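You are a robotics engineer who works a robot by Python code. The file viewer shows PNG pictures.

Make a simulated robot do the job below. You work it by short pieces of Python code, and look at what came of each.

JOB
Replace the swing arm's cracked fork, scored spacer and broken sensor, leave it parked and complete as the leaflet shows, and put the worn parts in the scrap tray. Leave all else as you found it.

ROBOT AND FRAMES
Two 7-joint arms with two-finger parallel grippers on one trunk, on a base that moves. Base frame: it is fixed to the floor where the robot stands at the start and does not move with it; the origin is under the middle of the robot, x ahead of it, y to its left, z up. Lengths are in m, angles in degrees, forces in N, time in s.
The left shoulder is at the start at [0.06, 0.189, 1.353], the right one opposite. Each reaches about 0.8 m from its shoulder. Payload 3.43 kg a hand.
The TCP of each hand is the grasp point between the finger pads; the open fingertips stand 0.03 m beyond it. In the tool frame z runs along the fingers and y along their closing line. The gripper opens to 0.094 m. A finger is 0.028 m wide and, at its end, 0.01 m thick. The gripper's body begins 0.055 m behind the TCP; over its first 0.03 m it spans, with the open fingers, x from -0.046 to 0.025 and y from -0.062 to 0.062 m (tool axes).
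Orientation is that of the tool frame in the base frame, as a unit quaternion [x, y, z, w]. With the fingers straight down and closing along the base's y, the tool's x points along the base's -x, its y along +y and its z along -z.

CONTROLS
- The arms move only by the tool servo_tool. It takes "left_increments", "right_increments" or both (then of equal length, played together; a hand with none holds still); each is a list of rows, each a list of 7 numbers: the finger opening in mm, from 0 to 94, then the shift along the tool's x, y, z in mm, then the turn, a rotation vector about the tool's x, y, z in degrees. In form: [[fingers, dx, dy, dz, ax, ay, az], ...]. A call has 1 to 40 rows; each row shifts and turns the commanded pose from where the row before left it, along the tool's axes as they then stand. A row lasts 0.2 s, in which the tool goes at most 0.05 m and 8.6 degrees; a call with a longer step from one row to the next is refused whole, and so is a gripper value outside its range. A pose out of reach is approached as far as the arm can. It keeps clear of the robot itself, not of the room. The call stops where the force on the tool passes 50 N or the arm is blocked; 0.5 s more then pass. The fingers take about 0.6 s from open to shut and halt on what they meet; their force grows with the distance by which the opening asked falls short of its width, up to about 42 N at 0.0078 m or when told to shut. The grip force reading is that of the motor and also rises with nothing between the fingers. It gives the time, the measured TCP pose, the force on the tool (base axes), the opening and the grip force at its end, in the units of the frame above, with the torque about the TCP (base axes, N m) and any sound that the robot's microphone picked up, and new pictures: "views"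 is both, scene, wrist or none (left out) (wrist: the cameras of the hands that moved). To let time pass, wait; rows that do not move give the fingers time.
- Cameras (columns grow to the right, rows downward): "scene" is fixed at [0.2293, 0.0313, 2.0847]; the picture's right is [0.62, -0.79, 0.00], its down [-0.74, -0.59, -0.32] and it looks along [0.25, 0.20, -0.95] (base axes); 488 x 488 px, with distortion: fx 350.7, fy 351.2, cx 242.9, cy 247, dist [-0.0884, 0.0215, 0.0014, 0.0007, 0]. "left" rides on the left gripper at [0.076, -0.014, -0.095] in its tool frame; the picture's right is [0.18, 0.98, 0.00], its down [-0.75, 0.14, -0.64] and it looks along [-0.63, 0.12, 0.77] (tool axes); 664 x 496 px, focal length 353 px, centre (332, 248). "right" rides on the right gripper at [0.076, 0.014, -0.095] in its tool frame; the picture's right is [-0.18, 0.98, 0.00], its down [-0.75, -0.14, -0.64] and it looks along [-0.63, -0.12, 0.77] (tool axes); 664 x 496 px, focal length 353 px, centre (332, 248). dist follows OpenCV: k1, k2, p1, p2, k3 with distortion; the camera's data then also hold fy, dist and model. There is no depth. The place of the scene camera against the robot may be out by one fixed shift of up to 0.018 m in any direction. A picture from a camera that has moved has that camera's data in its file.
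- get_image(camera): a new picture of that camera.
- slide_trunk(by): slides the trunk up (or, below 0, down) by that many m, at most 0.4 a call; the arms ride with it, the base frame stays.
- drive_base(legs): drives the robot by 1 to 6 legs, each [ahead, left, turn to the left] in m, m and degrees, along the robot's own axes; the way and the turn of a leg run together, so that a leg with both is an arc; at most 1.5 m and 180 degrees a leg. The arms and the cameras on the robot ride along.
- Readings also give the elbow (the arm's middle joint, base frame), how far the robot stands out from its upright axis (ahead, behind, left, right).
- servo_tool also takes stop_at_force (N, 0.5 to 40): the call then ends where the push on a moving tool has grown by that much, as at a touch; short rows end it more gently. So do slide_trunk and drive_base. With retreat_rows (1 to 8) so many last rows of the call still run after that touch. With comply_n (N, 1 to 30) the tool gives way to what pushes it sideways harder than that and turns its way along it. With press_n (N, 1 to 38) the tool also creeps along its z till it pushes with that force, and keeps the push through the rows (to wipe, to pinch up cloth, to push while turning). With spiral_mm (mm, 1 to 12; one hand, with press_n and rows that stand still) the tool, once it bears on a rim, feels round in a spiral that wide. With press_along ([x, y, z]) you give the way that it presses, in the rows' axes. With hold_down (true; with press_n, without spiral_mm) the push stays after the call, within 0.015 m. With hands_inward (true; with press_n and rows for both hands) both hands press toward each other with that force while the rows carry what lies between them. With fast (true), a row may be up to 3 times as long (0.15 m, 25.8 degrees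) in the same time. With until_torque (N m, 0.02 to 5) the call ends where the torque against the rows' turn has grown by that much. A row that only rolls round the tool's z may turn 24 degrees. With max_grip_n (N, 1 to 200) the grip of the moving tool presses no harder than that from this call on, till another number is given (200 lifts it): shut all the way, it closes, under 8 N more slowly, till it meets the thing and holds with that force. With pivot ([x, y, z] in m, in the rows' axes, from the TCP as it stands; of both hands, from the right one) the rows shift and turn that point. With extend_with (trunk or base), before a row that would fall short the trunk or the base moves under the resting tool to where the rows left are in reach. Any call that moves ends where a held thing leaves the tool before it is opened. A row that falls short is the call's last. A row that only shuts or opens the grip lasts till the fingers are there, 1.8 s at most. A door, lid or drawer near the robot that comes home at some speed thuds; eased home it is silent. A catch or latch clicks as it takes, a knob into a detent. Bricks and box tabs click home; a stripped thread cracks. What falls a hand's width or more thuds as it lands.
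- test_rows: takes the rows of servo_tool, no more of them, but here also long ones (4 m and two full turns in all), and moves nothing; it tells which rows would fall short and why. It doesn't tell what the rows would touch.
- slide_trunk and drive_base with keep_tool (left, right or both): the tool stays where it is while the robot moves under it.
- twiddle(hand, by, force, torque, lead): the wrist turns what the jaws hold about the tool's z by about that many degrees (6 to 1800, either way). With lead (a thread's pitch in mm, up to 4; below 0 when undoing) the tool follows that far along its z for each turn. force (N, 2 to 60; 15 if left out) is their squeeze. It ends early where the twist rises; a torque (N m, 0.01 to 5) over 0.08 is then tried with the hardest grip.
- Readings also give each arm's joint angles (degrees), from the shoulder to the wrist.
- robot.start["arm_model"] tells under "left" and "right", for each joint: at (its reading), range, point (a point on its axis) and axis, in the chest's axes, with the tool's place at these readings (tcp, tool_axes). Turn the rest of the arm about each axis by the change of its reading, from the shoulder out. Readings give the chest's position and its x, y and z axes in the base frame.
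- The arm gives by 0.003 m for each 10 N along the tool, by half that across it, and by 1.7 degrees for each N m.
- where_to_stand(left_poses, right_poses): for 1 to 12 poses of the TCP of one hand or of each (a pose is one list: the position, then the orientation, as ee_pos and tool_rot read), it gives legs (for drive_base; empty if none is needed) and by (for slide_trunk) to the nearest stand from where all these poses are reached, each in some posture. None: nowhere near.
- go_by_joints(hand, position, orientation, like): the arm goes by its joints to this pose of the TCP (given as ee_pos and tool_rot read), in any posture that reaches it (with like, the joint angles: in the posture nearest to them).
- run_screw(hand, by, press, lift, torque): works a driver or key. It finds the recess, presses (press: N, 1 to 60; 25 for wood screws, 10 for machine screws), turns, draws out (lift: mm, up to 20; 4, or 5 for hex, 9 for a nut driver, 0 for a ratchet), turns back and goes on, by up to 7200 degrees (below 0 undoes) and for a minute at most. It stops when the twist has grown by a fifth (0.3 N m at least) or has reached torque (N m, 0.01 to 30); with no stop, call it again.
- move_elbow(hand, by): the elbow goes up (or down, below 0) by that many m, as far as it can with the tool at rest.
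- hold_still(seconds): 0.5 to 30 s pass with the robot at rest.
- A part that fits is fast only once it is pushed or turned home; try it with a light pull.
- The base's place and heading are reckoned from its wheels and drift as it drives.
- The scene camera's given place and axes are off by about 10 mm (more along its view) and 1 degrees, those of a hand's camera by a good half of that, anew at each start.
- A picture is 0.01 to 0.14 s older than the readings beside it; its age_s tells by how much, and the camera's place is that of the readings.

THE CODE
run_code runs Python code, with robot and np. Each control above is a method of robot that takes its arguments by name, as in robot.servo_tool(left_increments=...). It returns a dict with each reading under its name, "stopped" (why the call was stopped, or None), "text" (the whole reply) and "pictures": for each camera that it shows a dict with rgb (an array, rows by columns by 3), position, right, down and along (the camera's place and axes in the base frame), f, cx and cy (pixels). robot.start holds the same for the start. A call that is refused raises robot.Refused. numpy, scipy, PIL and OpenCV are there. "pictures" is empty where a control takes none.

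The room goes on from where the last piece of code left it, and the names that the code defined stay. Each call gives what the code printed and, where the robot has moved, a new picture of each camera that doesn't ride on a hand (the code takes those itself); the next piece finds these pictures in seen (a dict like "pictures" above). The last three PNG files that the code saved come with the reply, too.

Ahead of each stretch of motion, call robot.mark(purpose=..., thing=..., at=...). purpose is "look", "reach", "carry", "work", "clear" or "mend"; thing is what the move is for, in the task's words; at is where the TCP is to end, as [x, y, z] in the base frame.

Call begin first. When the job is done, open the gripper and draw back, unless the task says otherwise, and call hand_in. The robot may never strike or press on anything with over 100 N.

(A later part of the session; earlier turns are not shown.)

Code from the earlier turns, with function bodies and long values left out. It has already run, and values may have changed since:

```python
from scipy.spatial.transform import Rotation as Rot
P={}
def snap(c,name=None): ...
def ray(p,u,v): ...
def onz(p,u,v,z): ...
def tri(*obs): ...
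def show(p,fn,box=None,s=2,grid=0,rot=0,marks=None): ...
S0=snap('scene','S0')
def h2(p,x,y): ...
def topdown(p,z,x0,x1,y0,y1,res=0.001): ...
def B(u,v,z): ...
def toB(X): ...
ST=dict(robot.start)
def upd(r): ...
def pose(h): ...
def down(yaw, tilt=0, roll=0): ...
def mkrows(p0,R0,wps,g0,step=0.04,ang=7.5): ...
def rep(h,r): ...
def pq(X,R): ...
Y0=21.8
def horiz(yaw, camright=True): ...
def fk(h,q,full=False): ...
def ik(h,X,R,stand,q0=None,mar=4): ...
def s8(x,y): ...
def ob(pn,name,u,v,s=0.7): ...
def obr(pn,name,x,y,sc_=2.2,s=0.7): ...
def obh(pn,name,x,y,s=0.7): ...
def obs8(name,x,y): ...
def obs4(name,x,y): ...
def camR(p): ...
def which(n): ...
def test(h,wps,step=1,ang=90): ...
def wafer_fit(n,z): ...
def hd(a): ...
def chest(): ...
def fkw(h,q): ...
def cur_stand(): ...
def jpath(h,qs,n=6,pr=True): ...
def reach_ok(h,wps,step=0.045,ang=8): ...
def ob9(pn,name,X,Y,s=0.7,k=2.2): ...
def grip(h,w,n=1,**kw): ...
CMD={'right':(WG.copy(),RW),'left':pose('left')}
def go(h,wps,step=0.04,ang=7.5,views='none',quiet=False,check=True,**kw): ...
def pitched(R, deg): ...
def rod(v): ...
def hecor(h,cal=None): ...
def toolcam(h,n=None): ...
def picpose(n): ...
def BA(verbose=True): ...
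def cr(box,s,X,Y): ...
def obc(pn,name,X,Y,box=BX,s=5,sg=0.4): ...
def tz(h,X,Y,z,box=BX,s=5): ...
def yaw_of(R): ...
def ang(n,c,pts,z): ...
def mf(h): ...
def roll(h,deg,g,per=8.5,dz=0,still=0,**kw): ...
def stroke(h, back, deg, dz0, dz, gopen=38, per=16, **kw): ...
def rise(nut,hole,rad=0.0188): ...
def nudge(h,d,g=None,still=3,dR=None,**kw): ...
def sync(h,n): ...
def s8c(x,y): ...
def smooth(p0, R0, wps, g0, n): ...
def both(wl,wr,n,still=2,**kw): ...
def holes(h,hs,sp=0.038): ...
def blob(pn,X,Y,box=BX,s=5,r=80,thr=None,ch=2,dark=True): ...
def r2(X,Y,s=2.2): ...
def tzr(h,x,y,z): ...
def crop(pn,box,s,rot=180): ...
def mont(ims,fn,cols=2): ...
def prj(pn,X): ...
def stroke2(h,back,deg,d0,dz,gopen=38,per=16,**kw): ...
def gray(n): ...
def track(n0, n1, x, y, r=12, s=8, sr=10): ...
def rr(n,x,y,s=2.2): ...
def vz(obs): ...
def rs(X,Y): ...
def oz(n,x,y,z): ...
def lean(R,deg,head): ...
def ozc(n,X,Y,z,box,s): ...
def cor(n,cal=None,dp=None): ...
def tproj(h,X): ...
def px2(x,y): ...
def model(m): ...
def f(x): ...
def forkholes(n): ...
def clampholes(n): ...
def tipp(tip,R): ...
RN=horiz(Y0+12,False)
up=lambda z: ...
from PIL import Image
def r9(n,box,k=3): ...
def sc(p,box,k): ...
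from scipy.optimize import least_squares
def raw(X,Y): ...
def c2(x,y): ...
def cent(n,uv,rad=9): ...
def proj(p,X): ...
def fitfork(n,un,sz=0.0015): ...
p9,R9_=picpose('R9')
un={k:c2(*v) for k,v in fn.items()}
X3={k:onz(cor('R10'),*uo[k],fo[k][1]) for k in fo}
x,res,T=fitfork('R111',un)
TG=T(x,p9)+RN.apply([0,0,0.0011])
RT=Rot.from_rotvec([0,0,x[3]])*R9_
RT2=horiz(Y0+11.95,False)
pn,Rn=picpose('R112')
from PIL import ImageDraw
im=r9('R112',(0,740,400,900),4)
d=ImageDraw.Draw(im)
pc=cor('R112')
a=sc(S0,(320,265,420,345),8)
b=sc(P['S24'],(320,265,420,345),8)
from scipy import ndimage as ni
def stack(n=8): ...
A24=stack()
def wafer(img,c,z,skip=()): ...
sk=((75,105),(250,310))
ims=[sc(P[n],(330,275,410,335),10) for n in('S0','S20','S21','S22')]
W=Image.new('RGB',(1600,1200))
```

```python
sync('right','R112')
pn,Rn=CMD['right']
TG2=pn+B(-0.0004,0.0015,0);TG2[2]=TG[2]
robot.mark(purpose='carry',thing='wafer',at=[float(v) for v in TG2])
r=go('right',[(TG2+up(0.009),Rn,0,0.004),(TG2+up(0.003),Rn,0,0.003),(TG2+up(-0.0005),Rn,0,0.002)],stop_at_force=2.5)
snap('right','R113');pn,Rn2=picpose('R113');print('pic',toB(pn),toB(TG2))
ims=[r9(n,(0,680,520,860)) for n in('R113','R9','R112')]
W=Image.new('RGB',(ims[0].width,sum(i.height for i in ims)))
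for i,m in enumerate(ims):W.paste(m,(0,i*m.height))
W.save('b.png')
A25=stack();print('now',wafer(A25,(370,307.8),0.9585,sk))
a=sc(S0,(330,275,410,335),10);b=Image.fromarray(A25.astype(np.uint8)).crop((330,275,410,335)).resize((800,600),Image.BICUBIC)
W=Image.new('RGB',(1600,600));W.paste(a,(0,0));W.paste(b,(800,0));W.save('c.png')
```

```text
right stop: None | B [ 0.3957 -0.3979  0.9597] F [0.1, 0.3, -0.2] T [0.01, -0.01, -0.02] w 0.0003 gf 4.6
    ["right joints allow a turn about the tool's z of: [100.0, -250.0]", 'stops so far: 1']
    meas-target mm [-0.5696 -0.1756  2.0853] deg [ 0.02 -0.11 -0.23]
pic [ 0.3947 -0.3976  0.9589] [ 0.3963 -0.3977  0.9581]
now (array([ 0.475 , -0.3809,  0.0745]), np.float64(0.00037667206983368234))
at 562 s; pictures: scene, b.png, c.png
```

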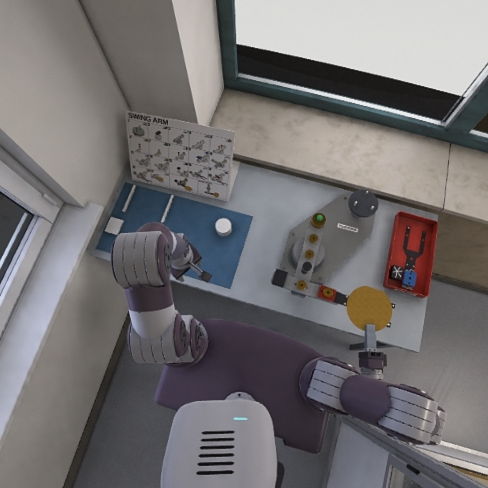

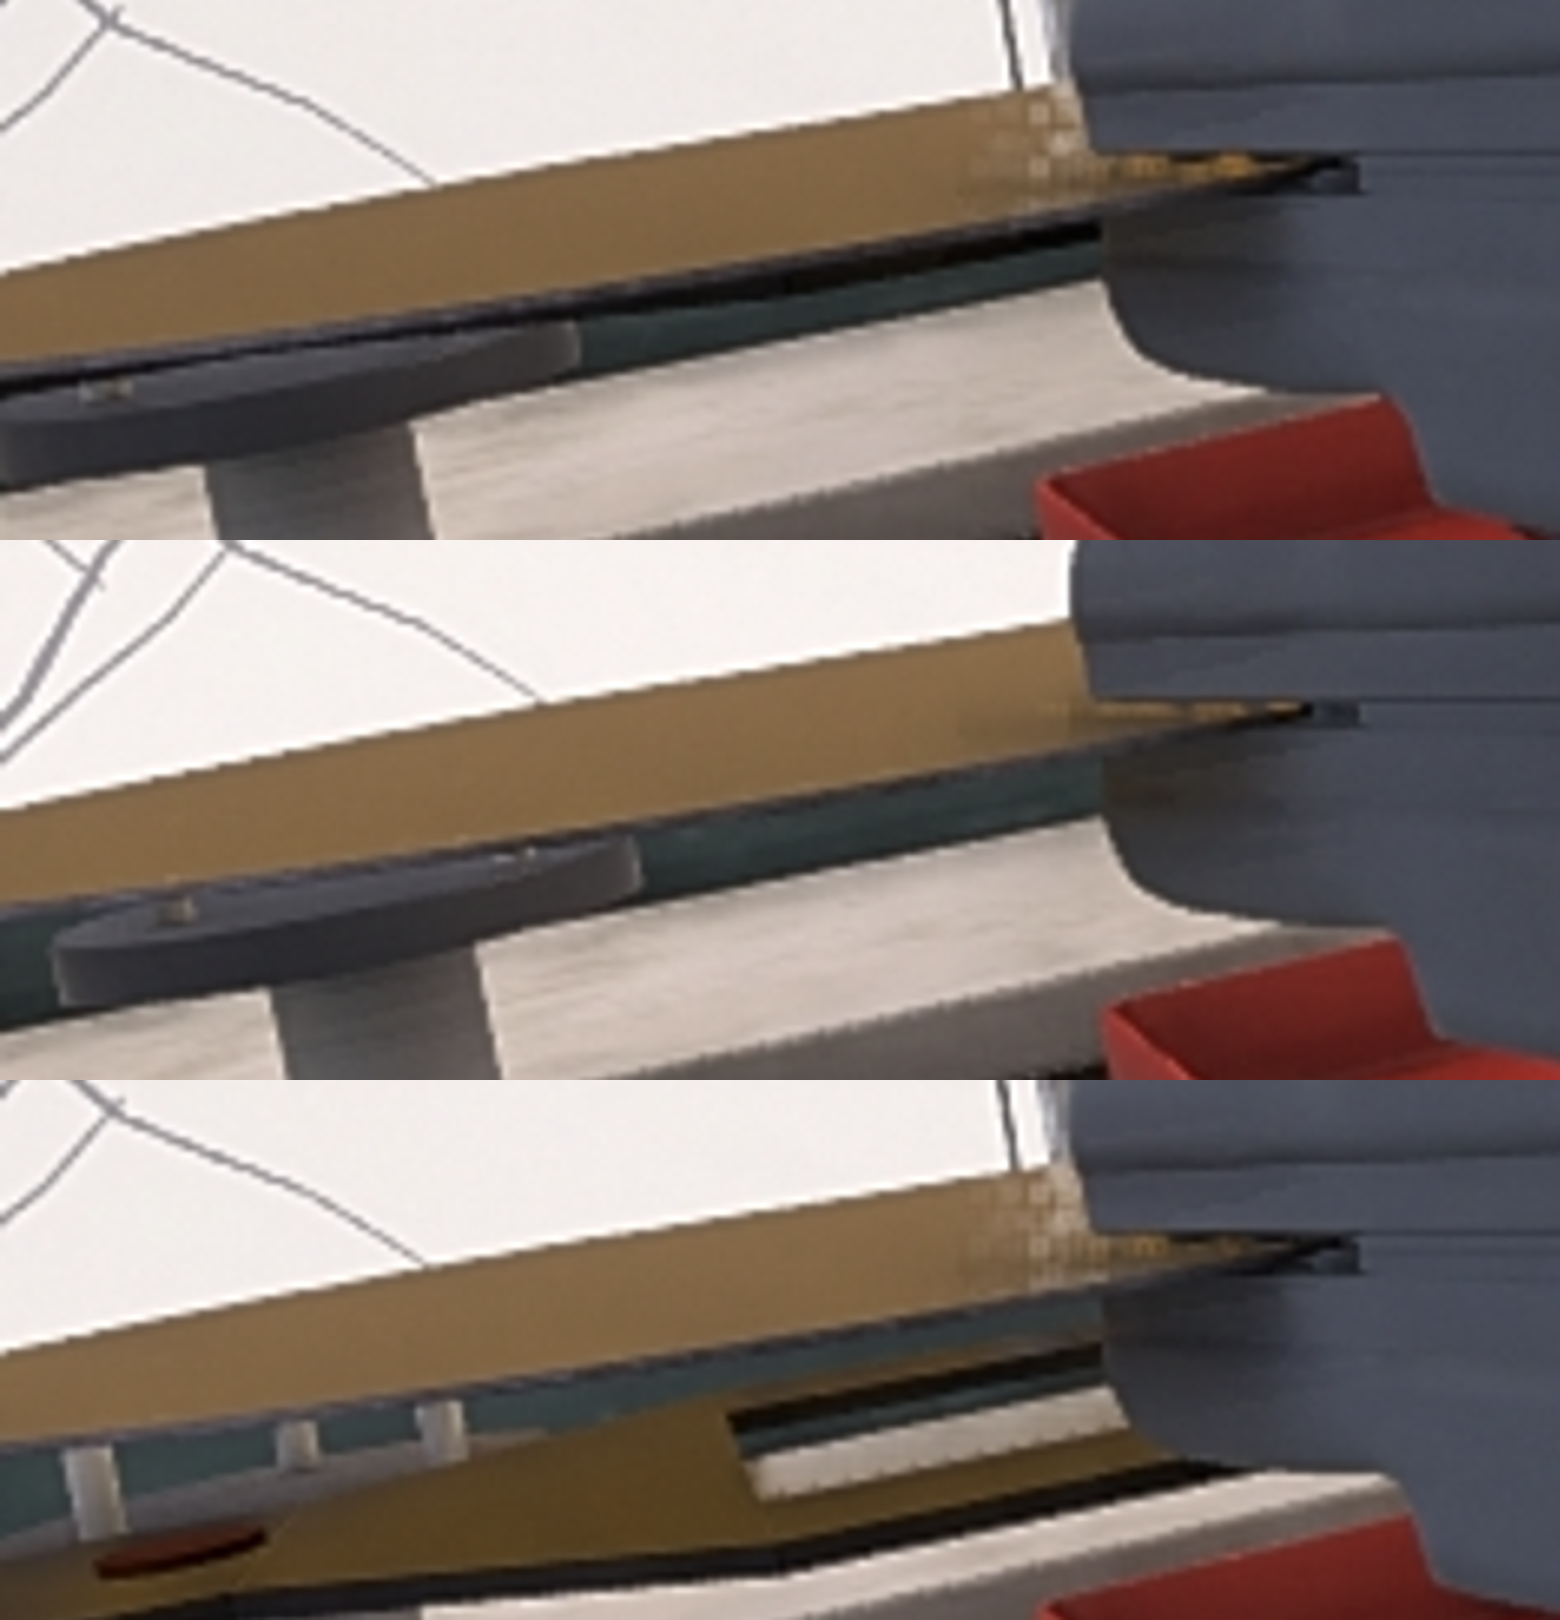

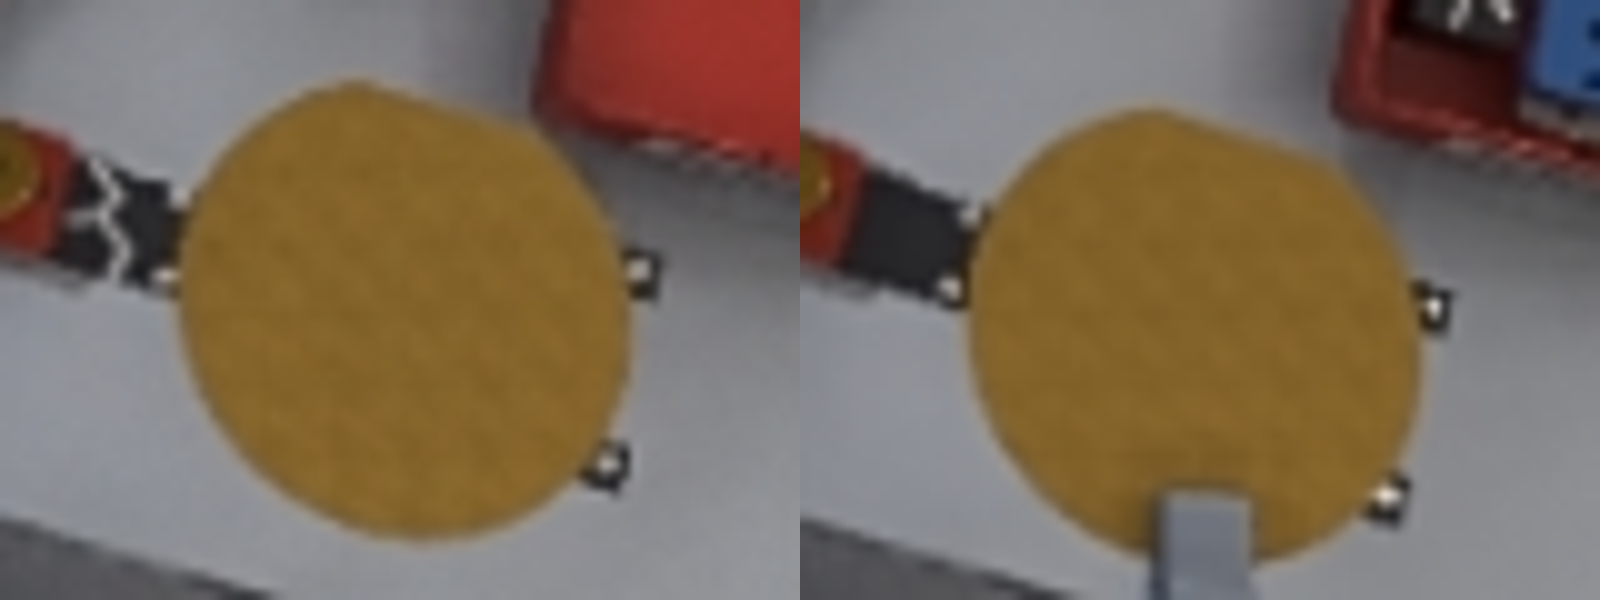

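```python
pc_,Rc_=CMD['right']
r=go('right',[(pc_+B(0.001,-0.0006,-0.003),Rc_,0,0.0012)],stop_at_force=1.5)
snap('right','R114');pn,Rn2=picpose('R114');print('pic',toB(pn))
ims=[r9(n,(0,680,520,860)) for n in('R114','R9','R113')]
W=Image.new('RGB',(ims[0].width,sum(i.height for i in ims)))
for i,m in enumerate(ims):W.paste(m,(0,i*m.height))
W.save('b.png')
A25=stack();print('now',wafer(A25,(370,307.8),0.958,sk))
a=sc(S0,(330,275,410,335),10);b=Image.fromarray(A25.astype(np.uint8)).crop((330,275,410,335)).resize((800,600),Image.BICUBIC)
W=Image.new('RGB',(1600,600));W.paste(a,(0,0));W.paste(b,(800,0));W.save('c.png')
```

```text
right stop: stopped in row 3 (right hand): the force on the tool changed by as much as was asked; the commanded pose now lies on the row's line, as far along as the tool got | B [ 0.398  -0.3976  0.9565] F [-0.3, 0.5, 2.4] T [0.04, -0.09, 0.09] w 0.0004 gf 4.5
    ["right joints allow a turn about the tool's z of: [100.0, -250.0]", 'stops so far: 1', "stopped in row 3 (right hand): the force on the tool changed by as much as was asked; the commanded pose now lies on the row's line, as far along as the tool got"]
    meas-target mm [0.6959 0.703  1.8853] deg [ 0.02 -0.3  -0.05]
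pic [ 0.3972 -0.3974  0.9558]
now (array([ 0.4767, -0.381 ,  0.0744]), np.float64(0.0003975970386411623))
at 563 s; pictures: scene, b.png, c.png
```

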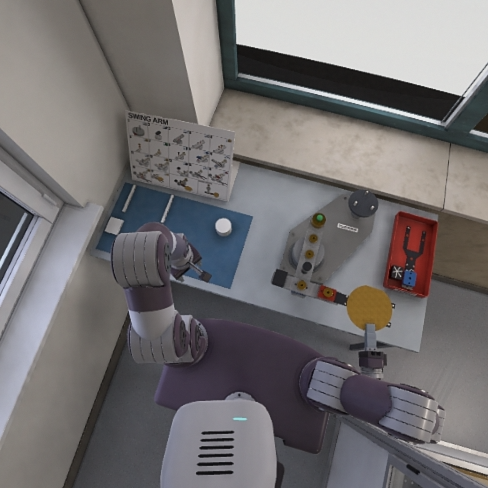

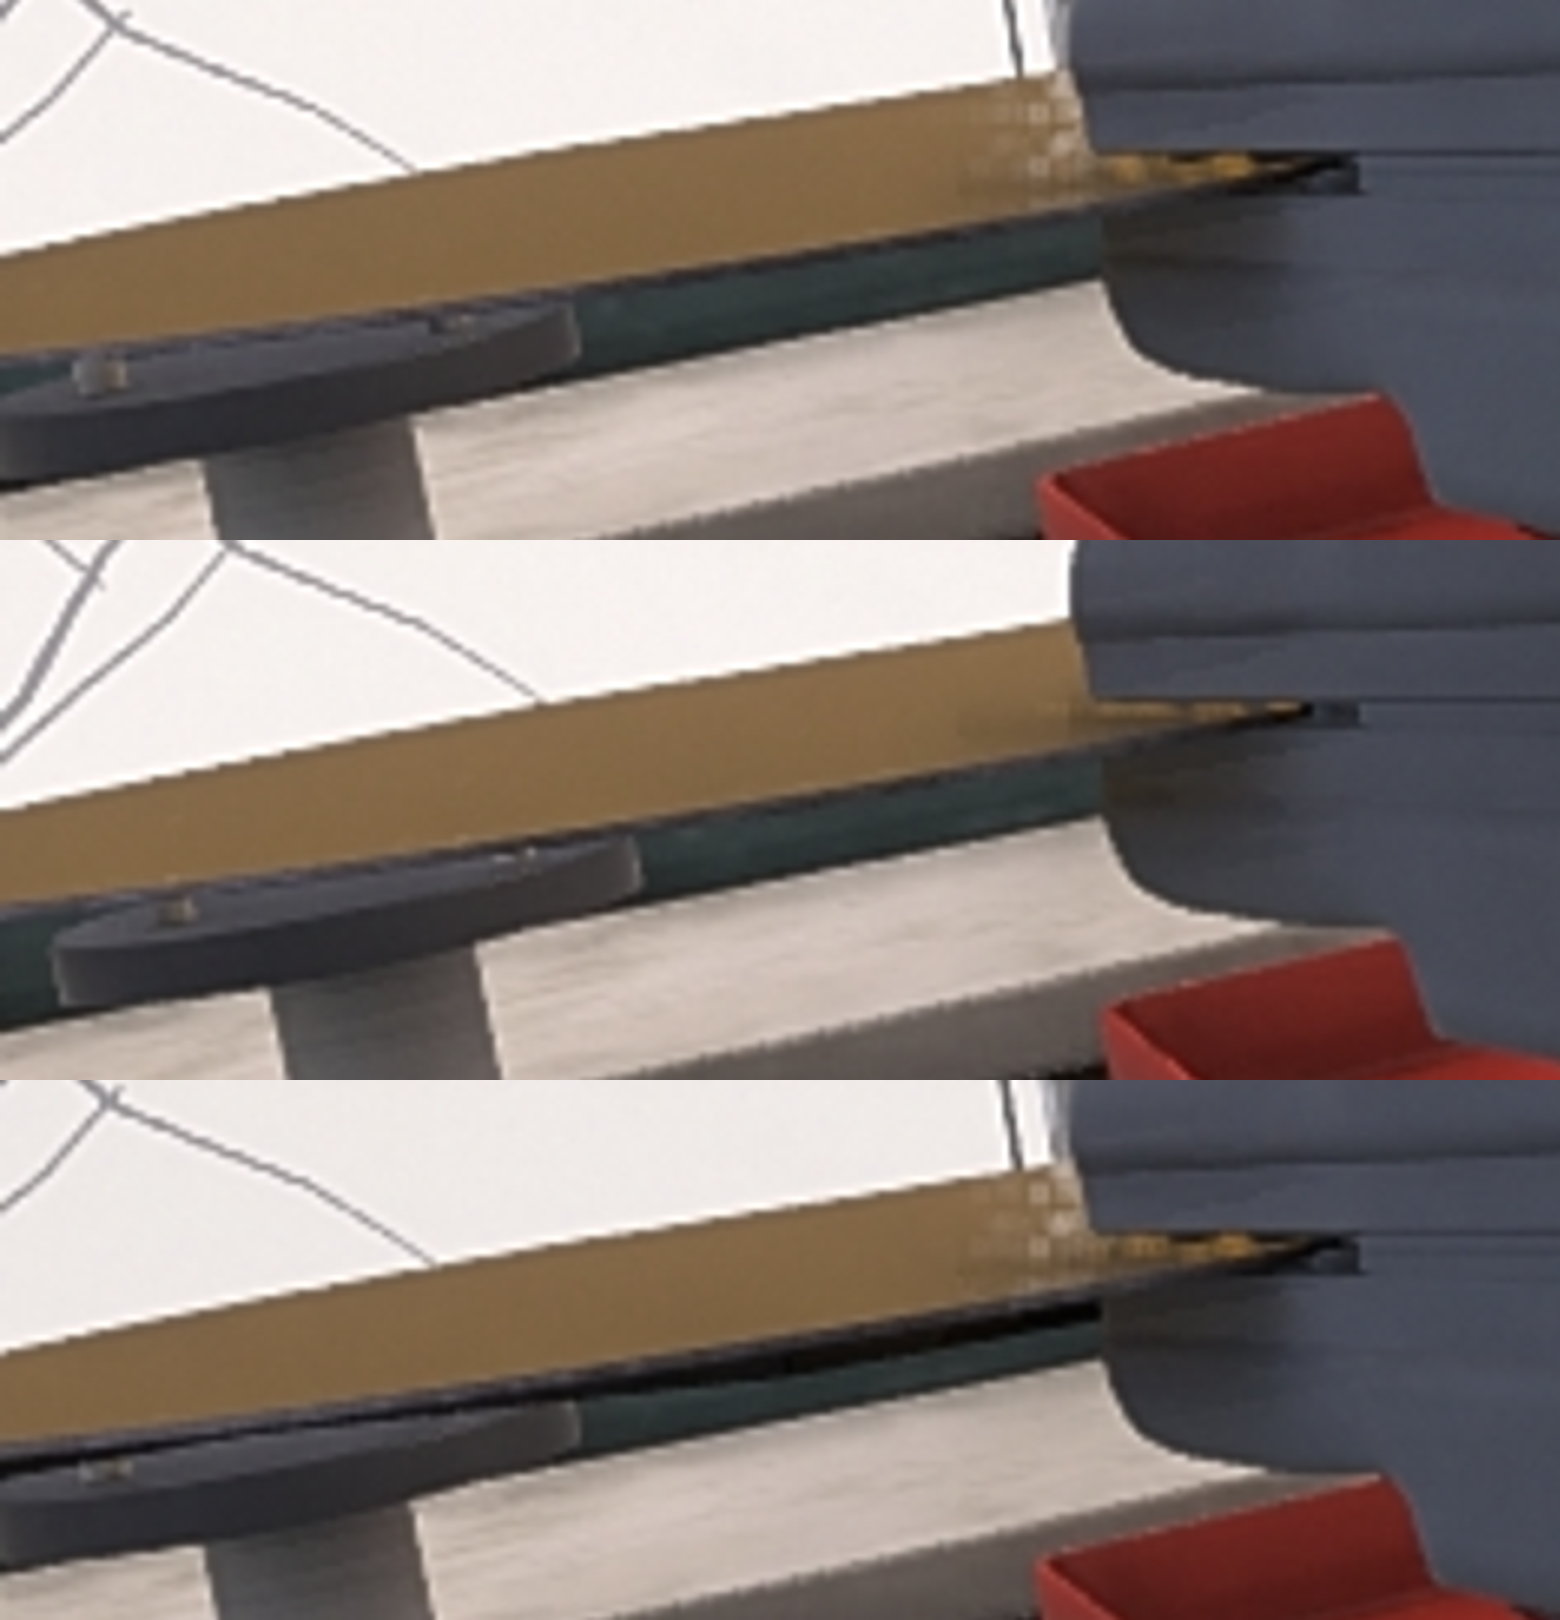

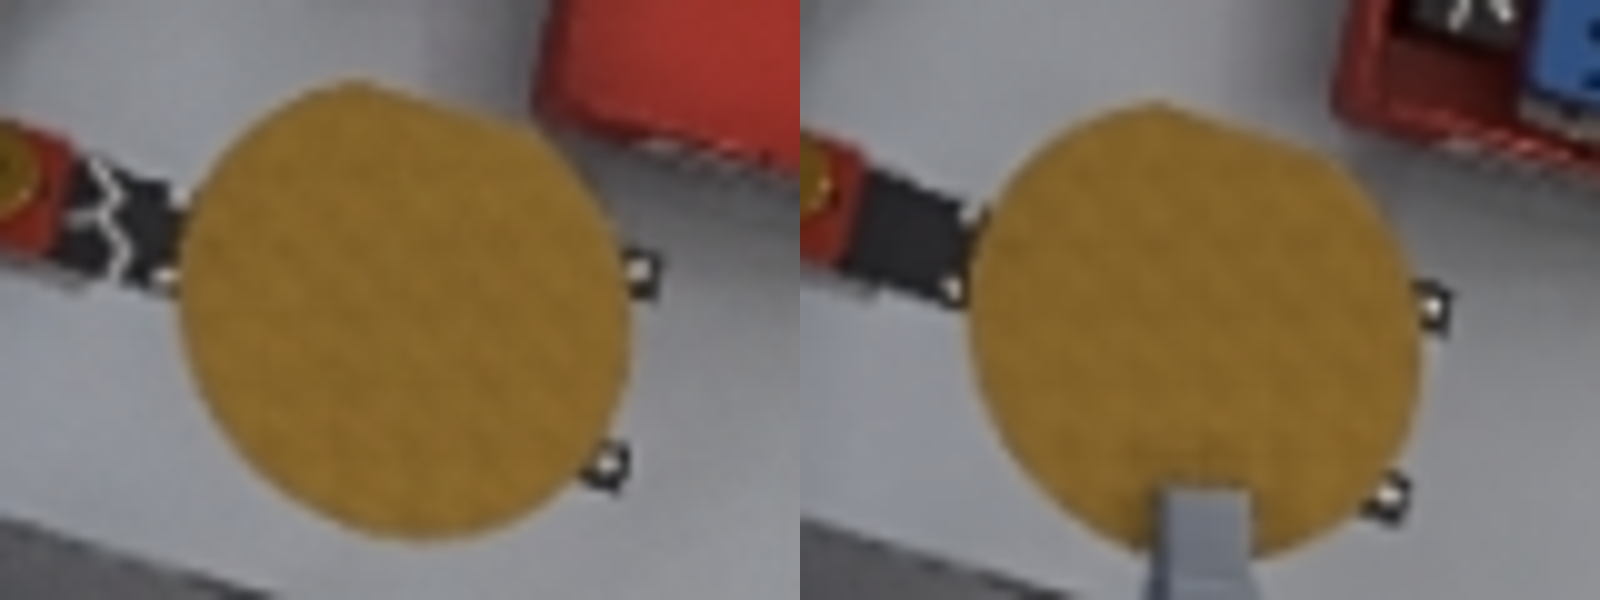

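```python
pc_,Rc_=CMD['right']
back=pc_-Rc_.apply([0,0,0.048])+up(0.001)
robot.mark(purpose='clear',thing='wafer',at=[float(v) for v in back])
r=go('right',[(pc_+up(0.0005),Rc_,8,0.01),(pc_+up(0.001),Rc_,18,0.01),(pc_+up(0.001),Rc_,18,0.01),(pc_+up(0.001)-Rc_.apply([0,0,0.008]),Rc_,18,0.01),(back,Rc_,18,0.014)],max_grip_n=200)
print(ST['right_joint angles'],toB(np.array(ST['right_elbow'])))
snap('right','R115');show(P['R115'],'a.png',s=2.2,rot=90)
A25=stack();print('now',wafer(A25,(370,307.8),0.958,sk))
a=sc(S0,(330,275,410,335),10);b=Image.fromarray(A25.astype(np.uint8)).crop((330,275,410,335)).resize((800,600),Image.BICUBIC)
W=Image.new('RGB',(1600,600));W.paste(a,(0,0));W.paste(b,(800,0));W.save('c.png')
```

```text
right stop: None | B [ 0.35   -0.4064  0.9572] F [-0.1, 0.2, -0.3] T [-0.02, -0.03, -0.02] w 0.0177 gf 0.1
    ["right joints allow a turn about the tool's z of: [100.0, -260.0]", 'stops so far: 1']
    meas-target mm [-1.0369  1.1083 -0.0884] deg [-0.28  0.52  0.  ]
[107.3, 53.1, 77.3, 60.0, -119.1, -84.5, 80.9] [ 0.1438 -0.4656  1.2301]
now (array([ 0.4769, -0.381 ,  0.0744]), np.float64(0.0003829537886866774))
at 565 s; pictures: scene, a.png, c.png
```

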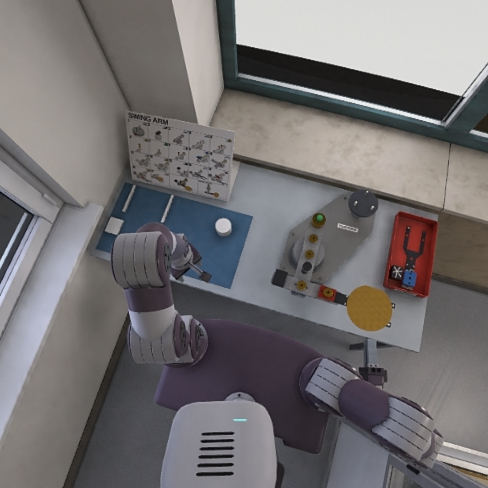

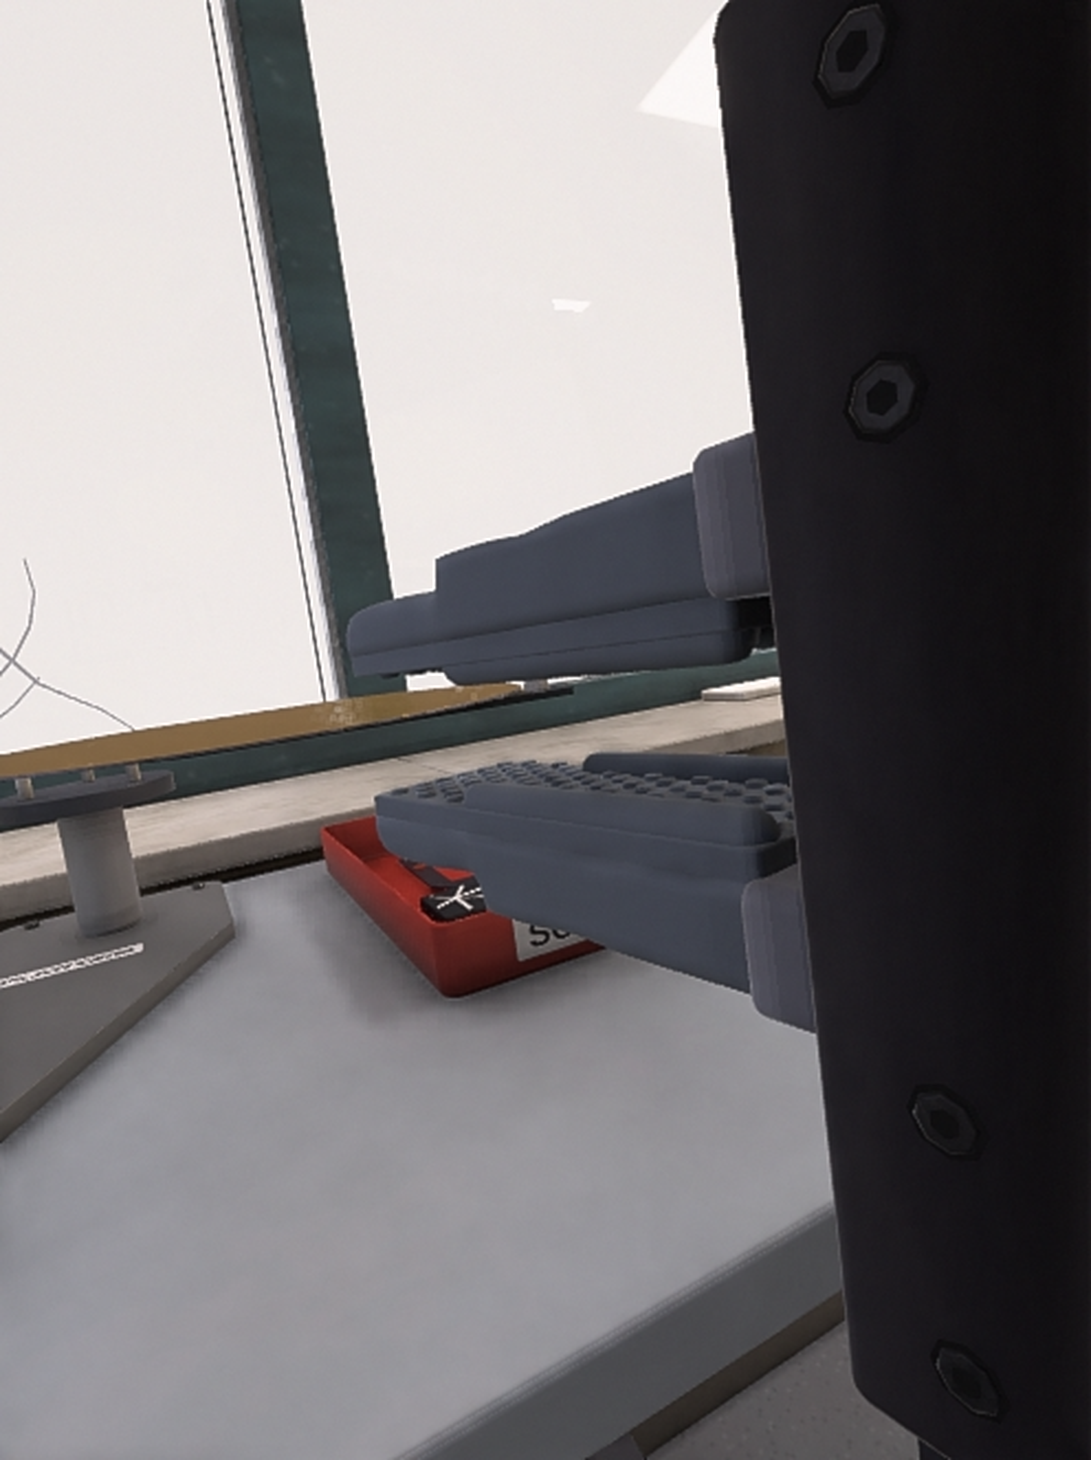

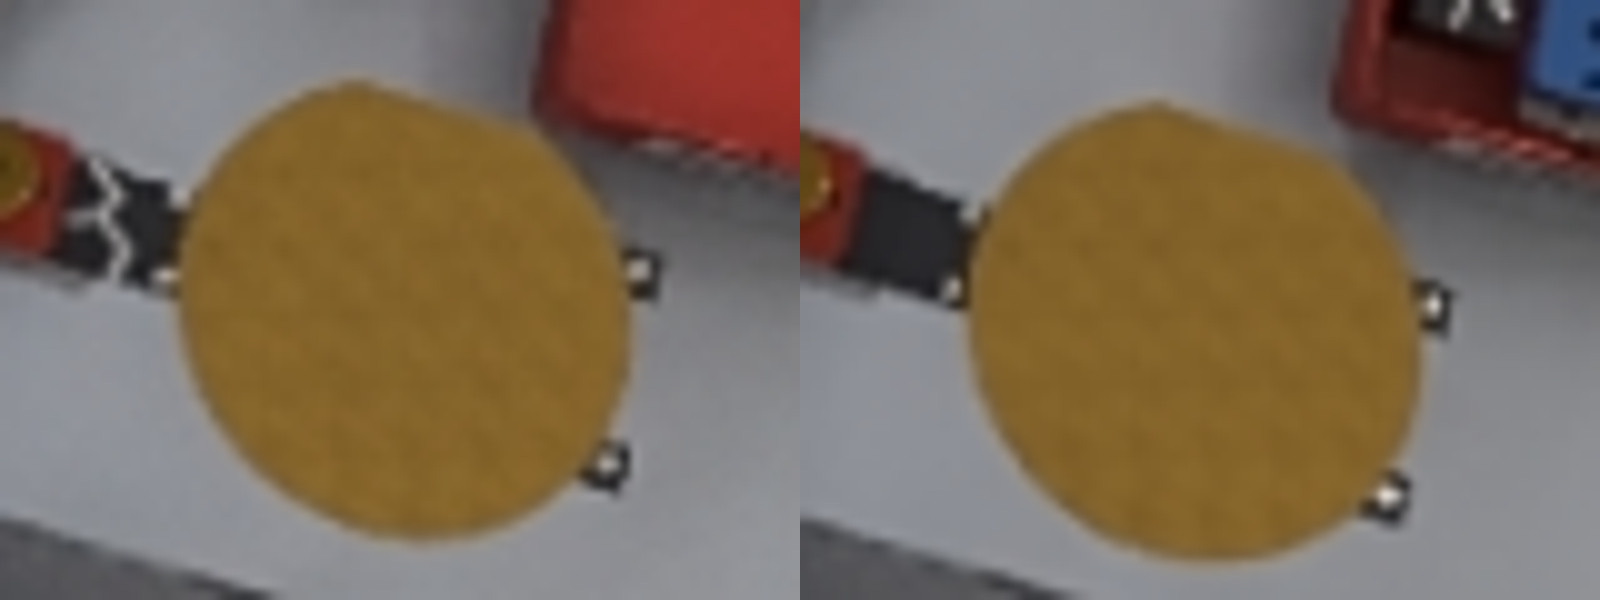

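```python
pc_,Rc_=CMD['right']
end=pc_+up(0.125)
robot.mark(purpose='clear',thing='wafer',at=[float(v) for v in end])
r=go('right',smooth(pc_,Rc_,[(pc_+up(0.04),Rc_,25),(end,Rc_,60)],18,7))
print(ST['right_joint angles'],toB(np.array(ST['right_elbow'])))
snap('right','R116');show(P['R116'],'a.png',s=2.2,rot=90)
A26=stack()
a=sc(S0,(80,100,450,370),4);b=Image.fromarray(A26.astype(np.uint8)).crop((80,100,450,370)).resize(a.size,Image.BICUBIC)
a.save('b.png');b.save('c.png')
# which pictures show the leaflet largest
LC=onz(cor('S0'),182,155,0.92)
o=[]
for n in P:
    if n[0]=='S':continue
    p=P[n];d=LC-p['position'];z=d@p['along']
    if z>0.05:
        u=proj(p,LC)
        if 80<u[0]<590 and 60<u[1]<440:o.append((round(z,2),n,u.round()))
print(sorted(o,key=lambda t:t[0])[:10])
```

```text
right stop: None | B [ 0.35   -0.408   1.0827] F [1.3, -0.1, 0.2] T [-0.05, 0.0, 0.01] w 0.0599 gf 0.0
    ["right joints allow a turn about the tool's z of: [100.0, -260.0]", 'stops so far: 1']
    meas-target mm [-0.9998 -0.4144  0.4116] deg [-0.17  0.55 -0.25]
[107.2, 19.7, 79.6, 86.9, -119.1, -86.6, 84.7] [ 0.151  -0.443   1.3567]
[(np.float64(0.26), 'L1', array([338., 146.])), (np.float64(0.27), 'L2', array([424., 309.])), (np.float64(0.45), 'L3', array([271., 420.])), (np.float64(0.56), 'L0', array([586., 344.]))]
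at 567 s; pictures: scene, a.png, b.png, c.png
```

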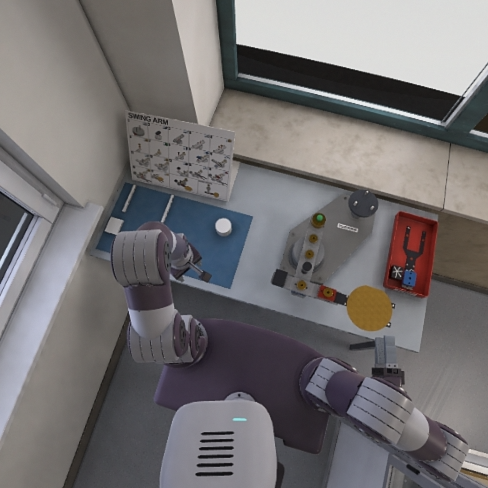

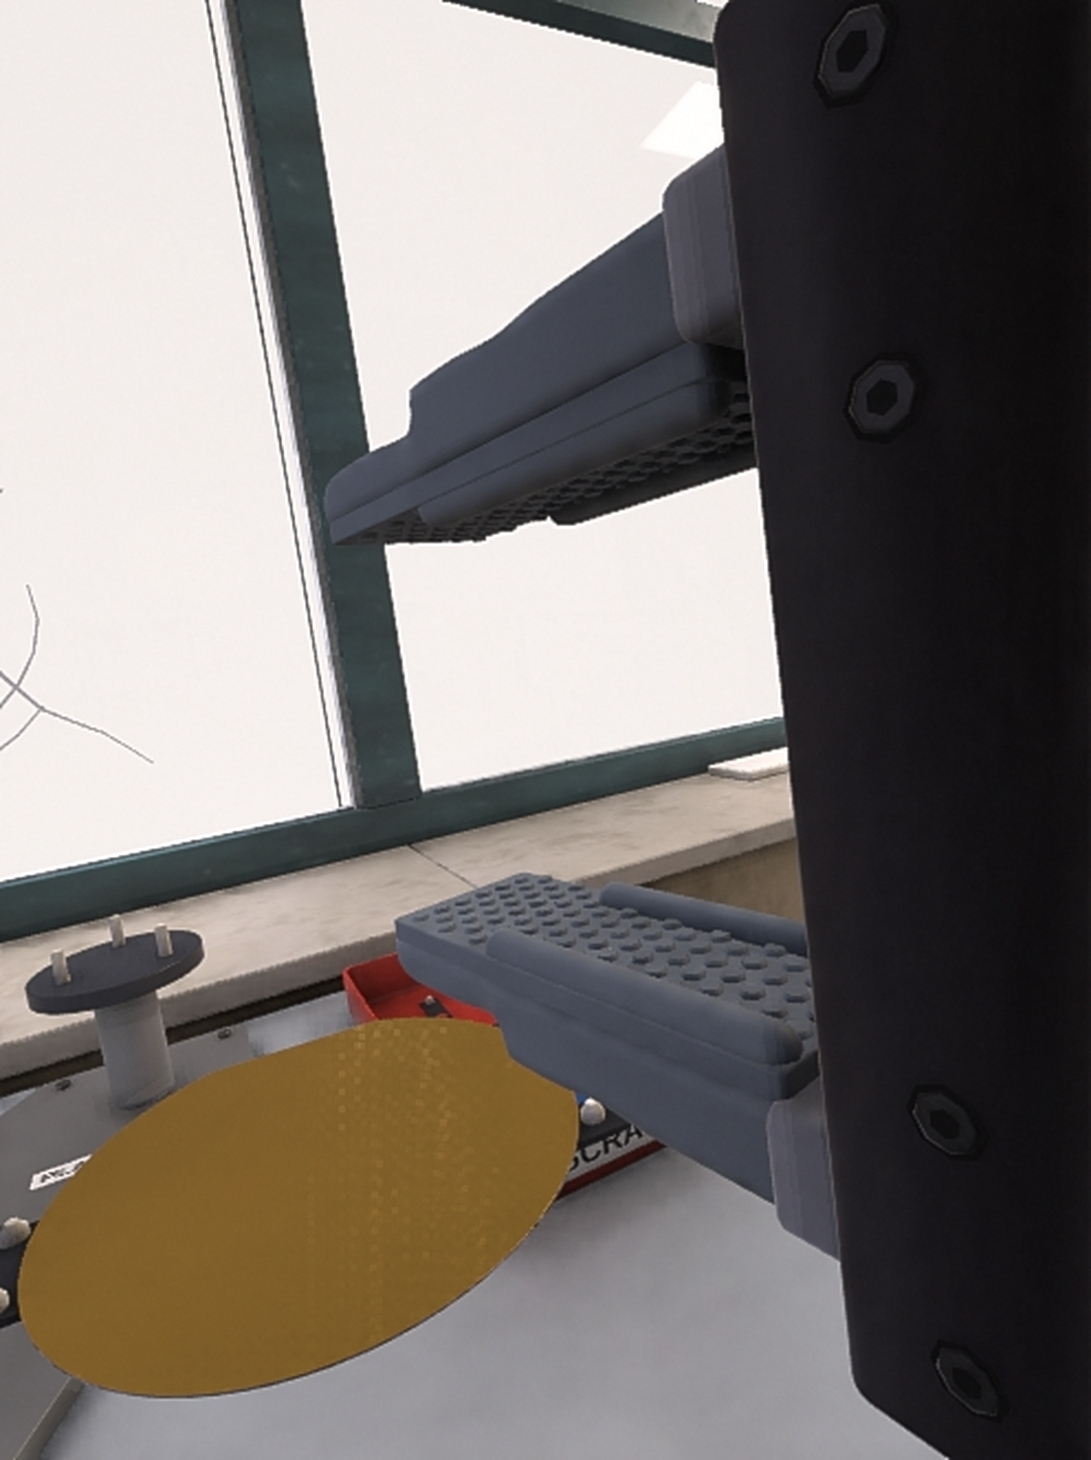

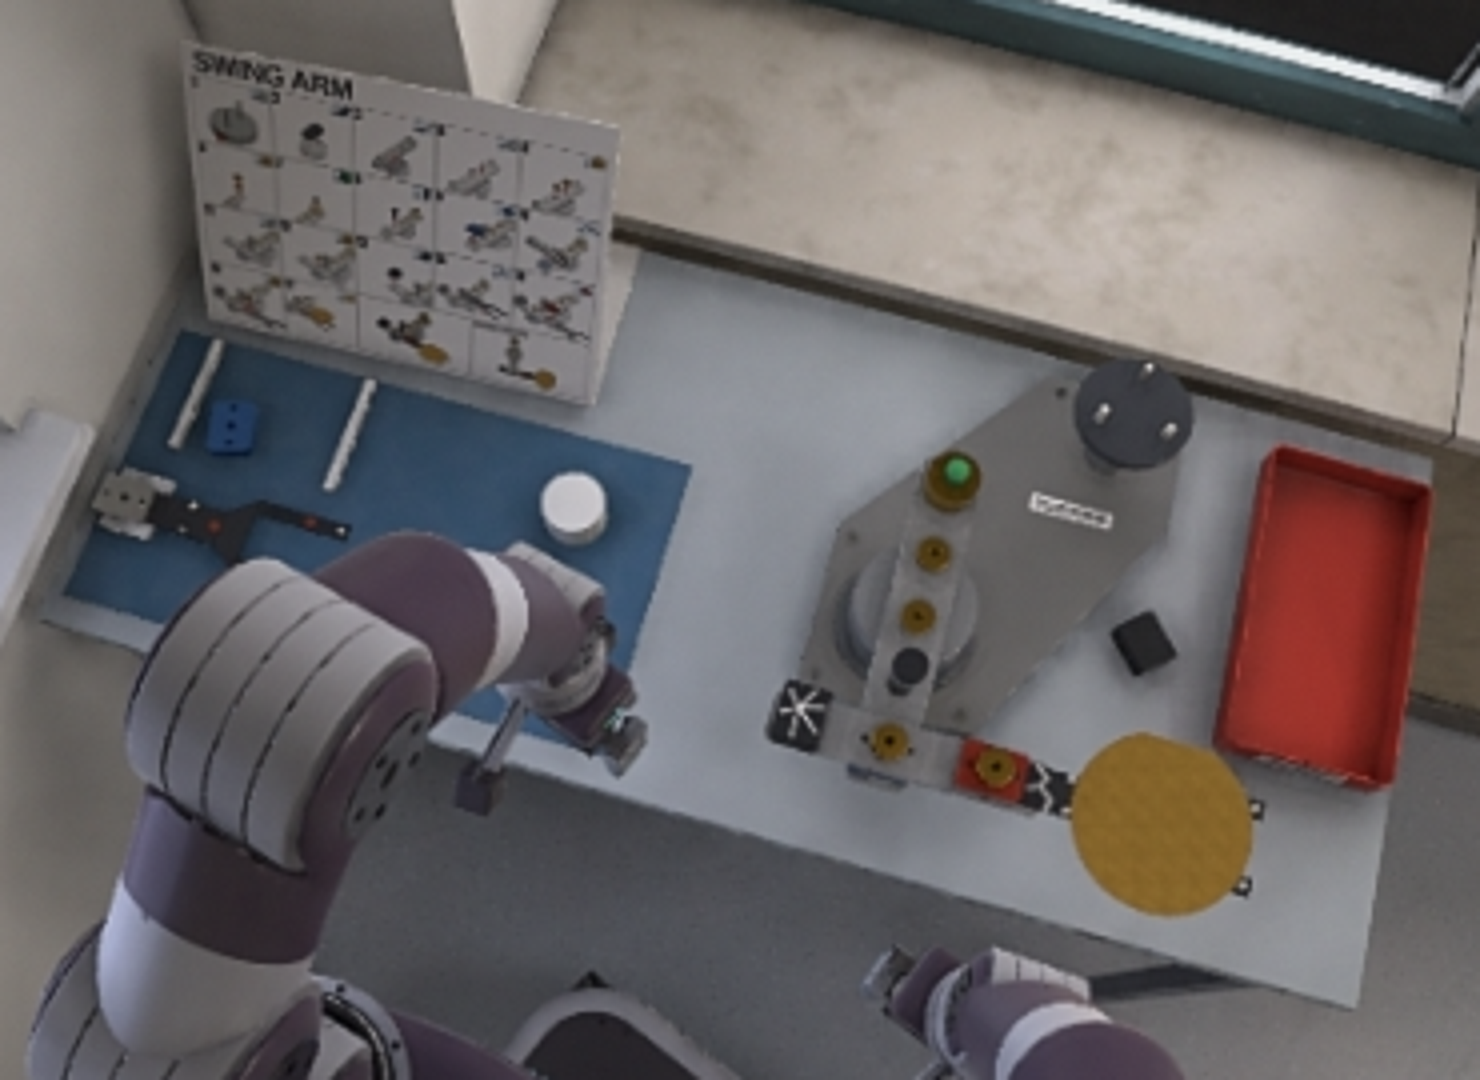

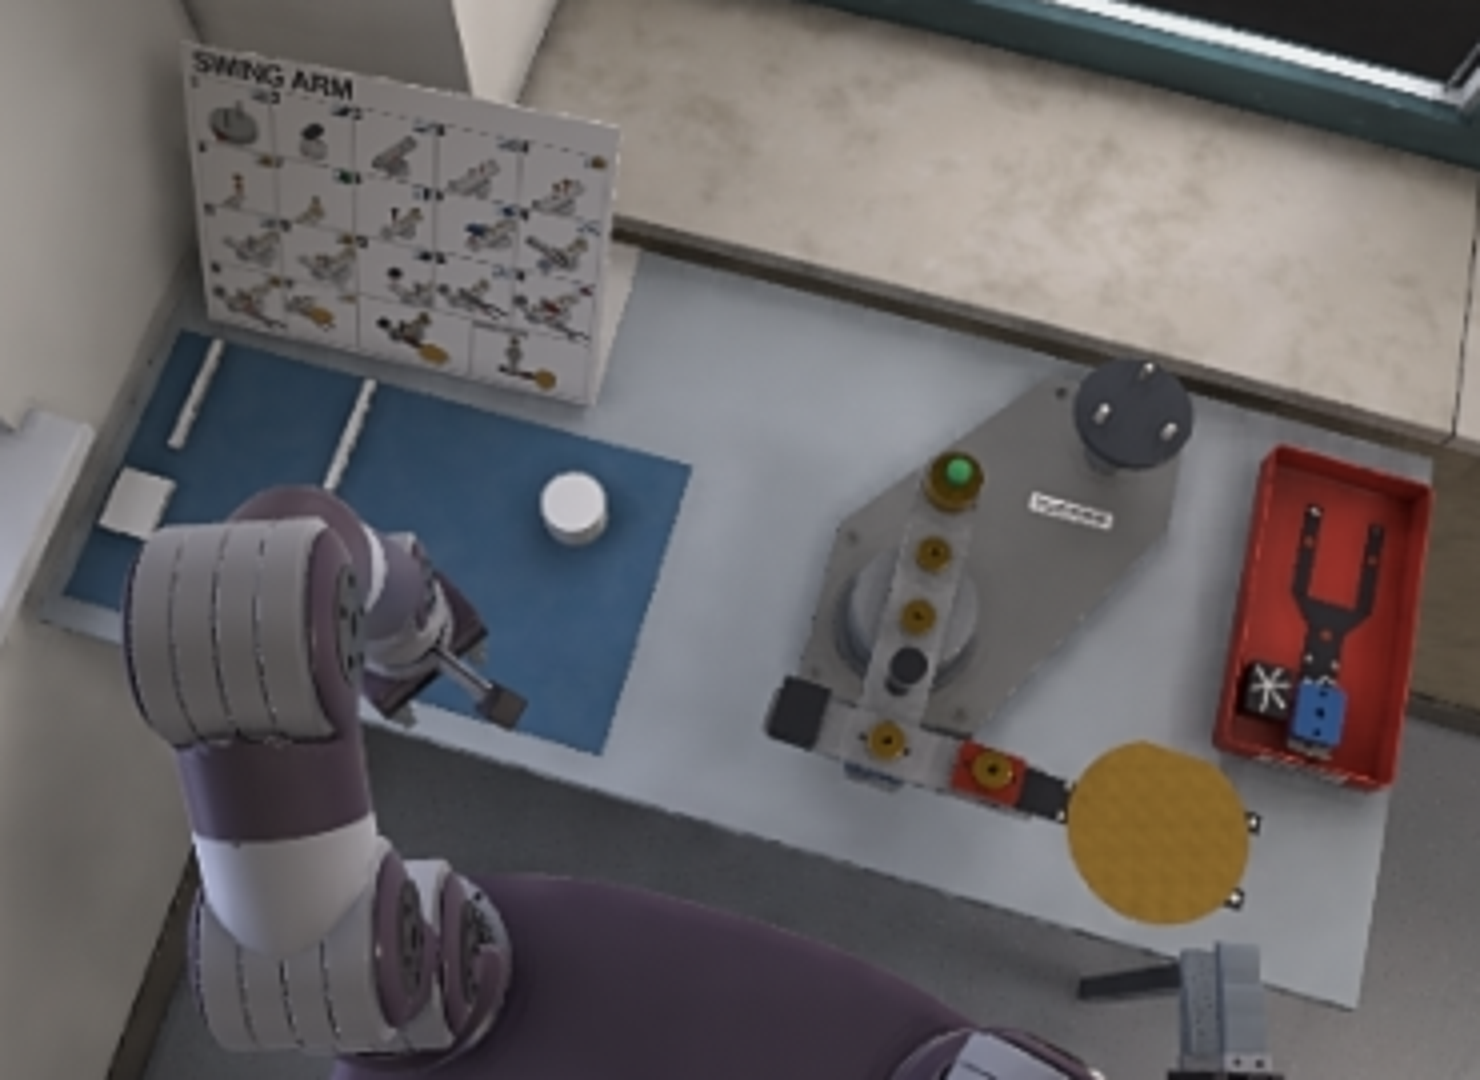

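```python
show(P['L1'],'a.png',s=2.4,rot=180);show(P['L2'],'b.png',s=2.4,rot=180)
for nm,(a,b) in dict(start=((957,468),(889,741)),now=((960,469),(885,741))).items():
    X=[toB(onz(cor('S0'),80+p[0]/4-.5,100+p[1]/4-.5,0.97)) for p in(a,b)];d=X[0]-X[1];print(nm,np.degrees(np.arctan2(d[1],d[0])))
```

```text
start -0.8801515893707745
now -2.2132595002674926
at 567 s; pictures: a.png, b.png
```

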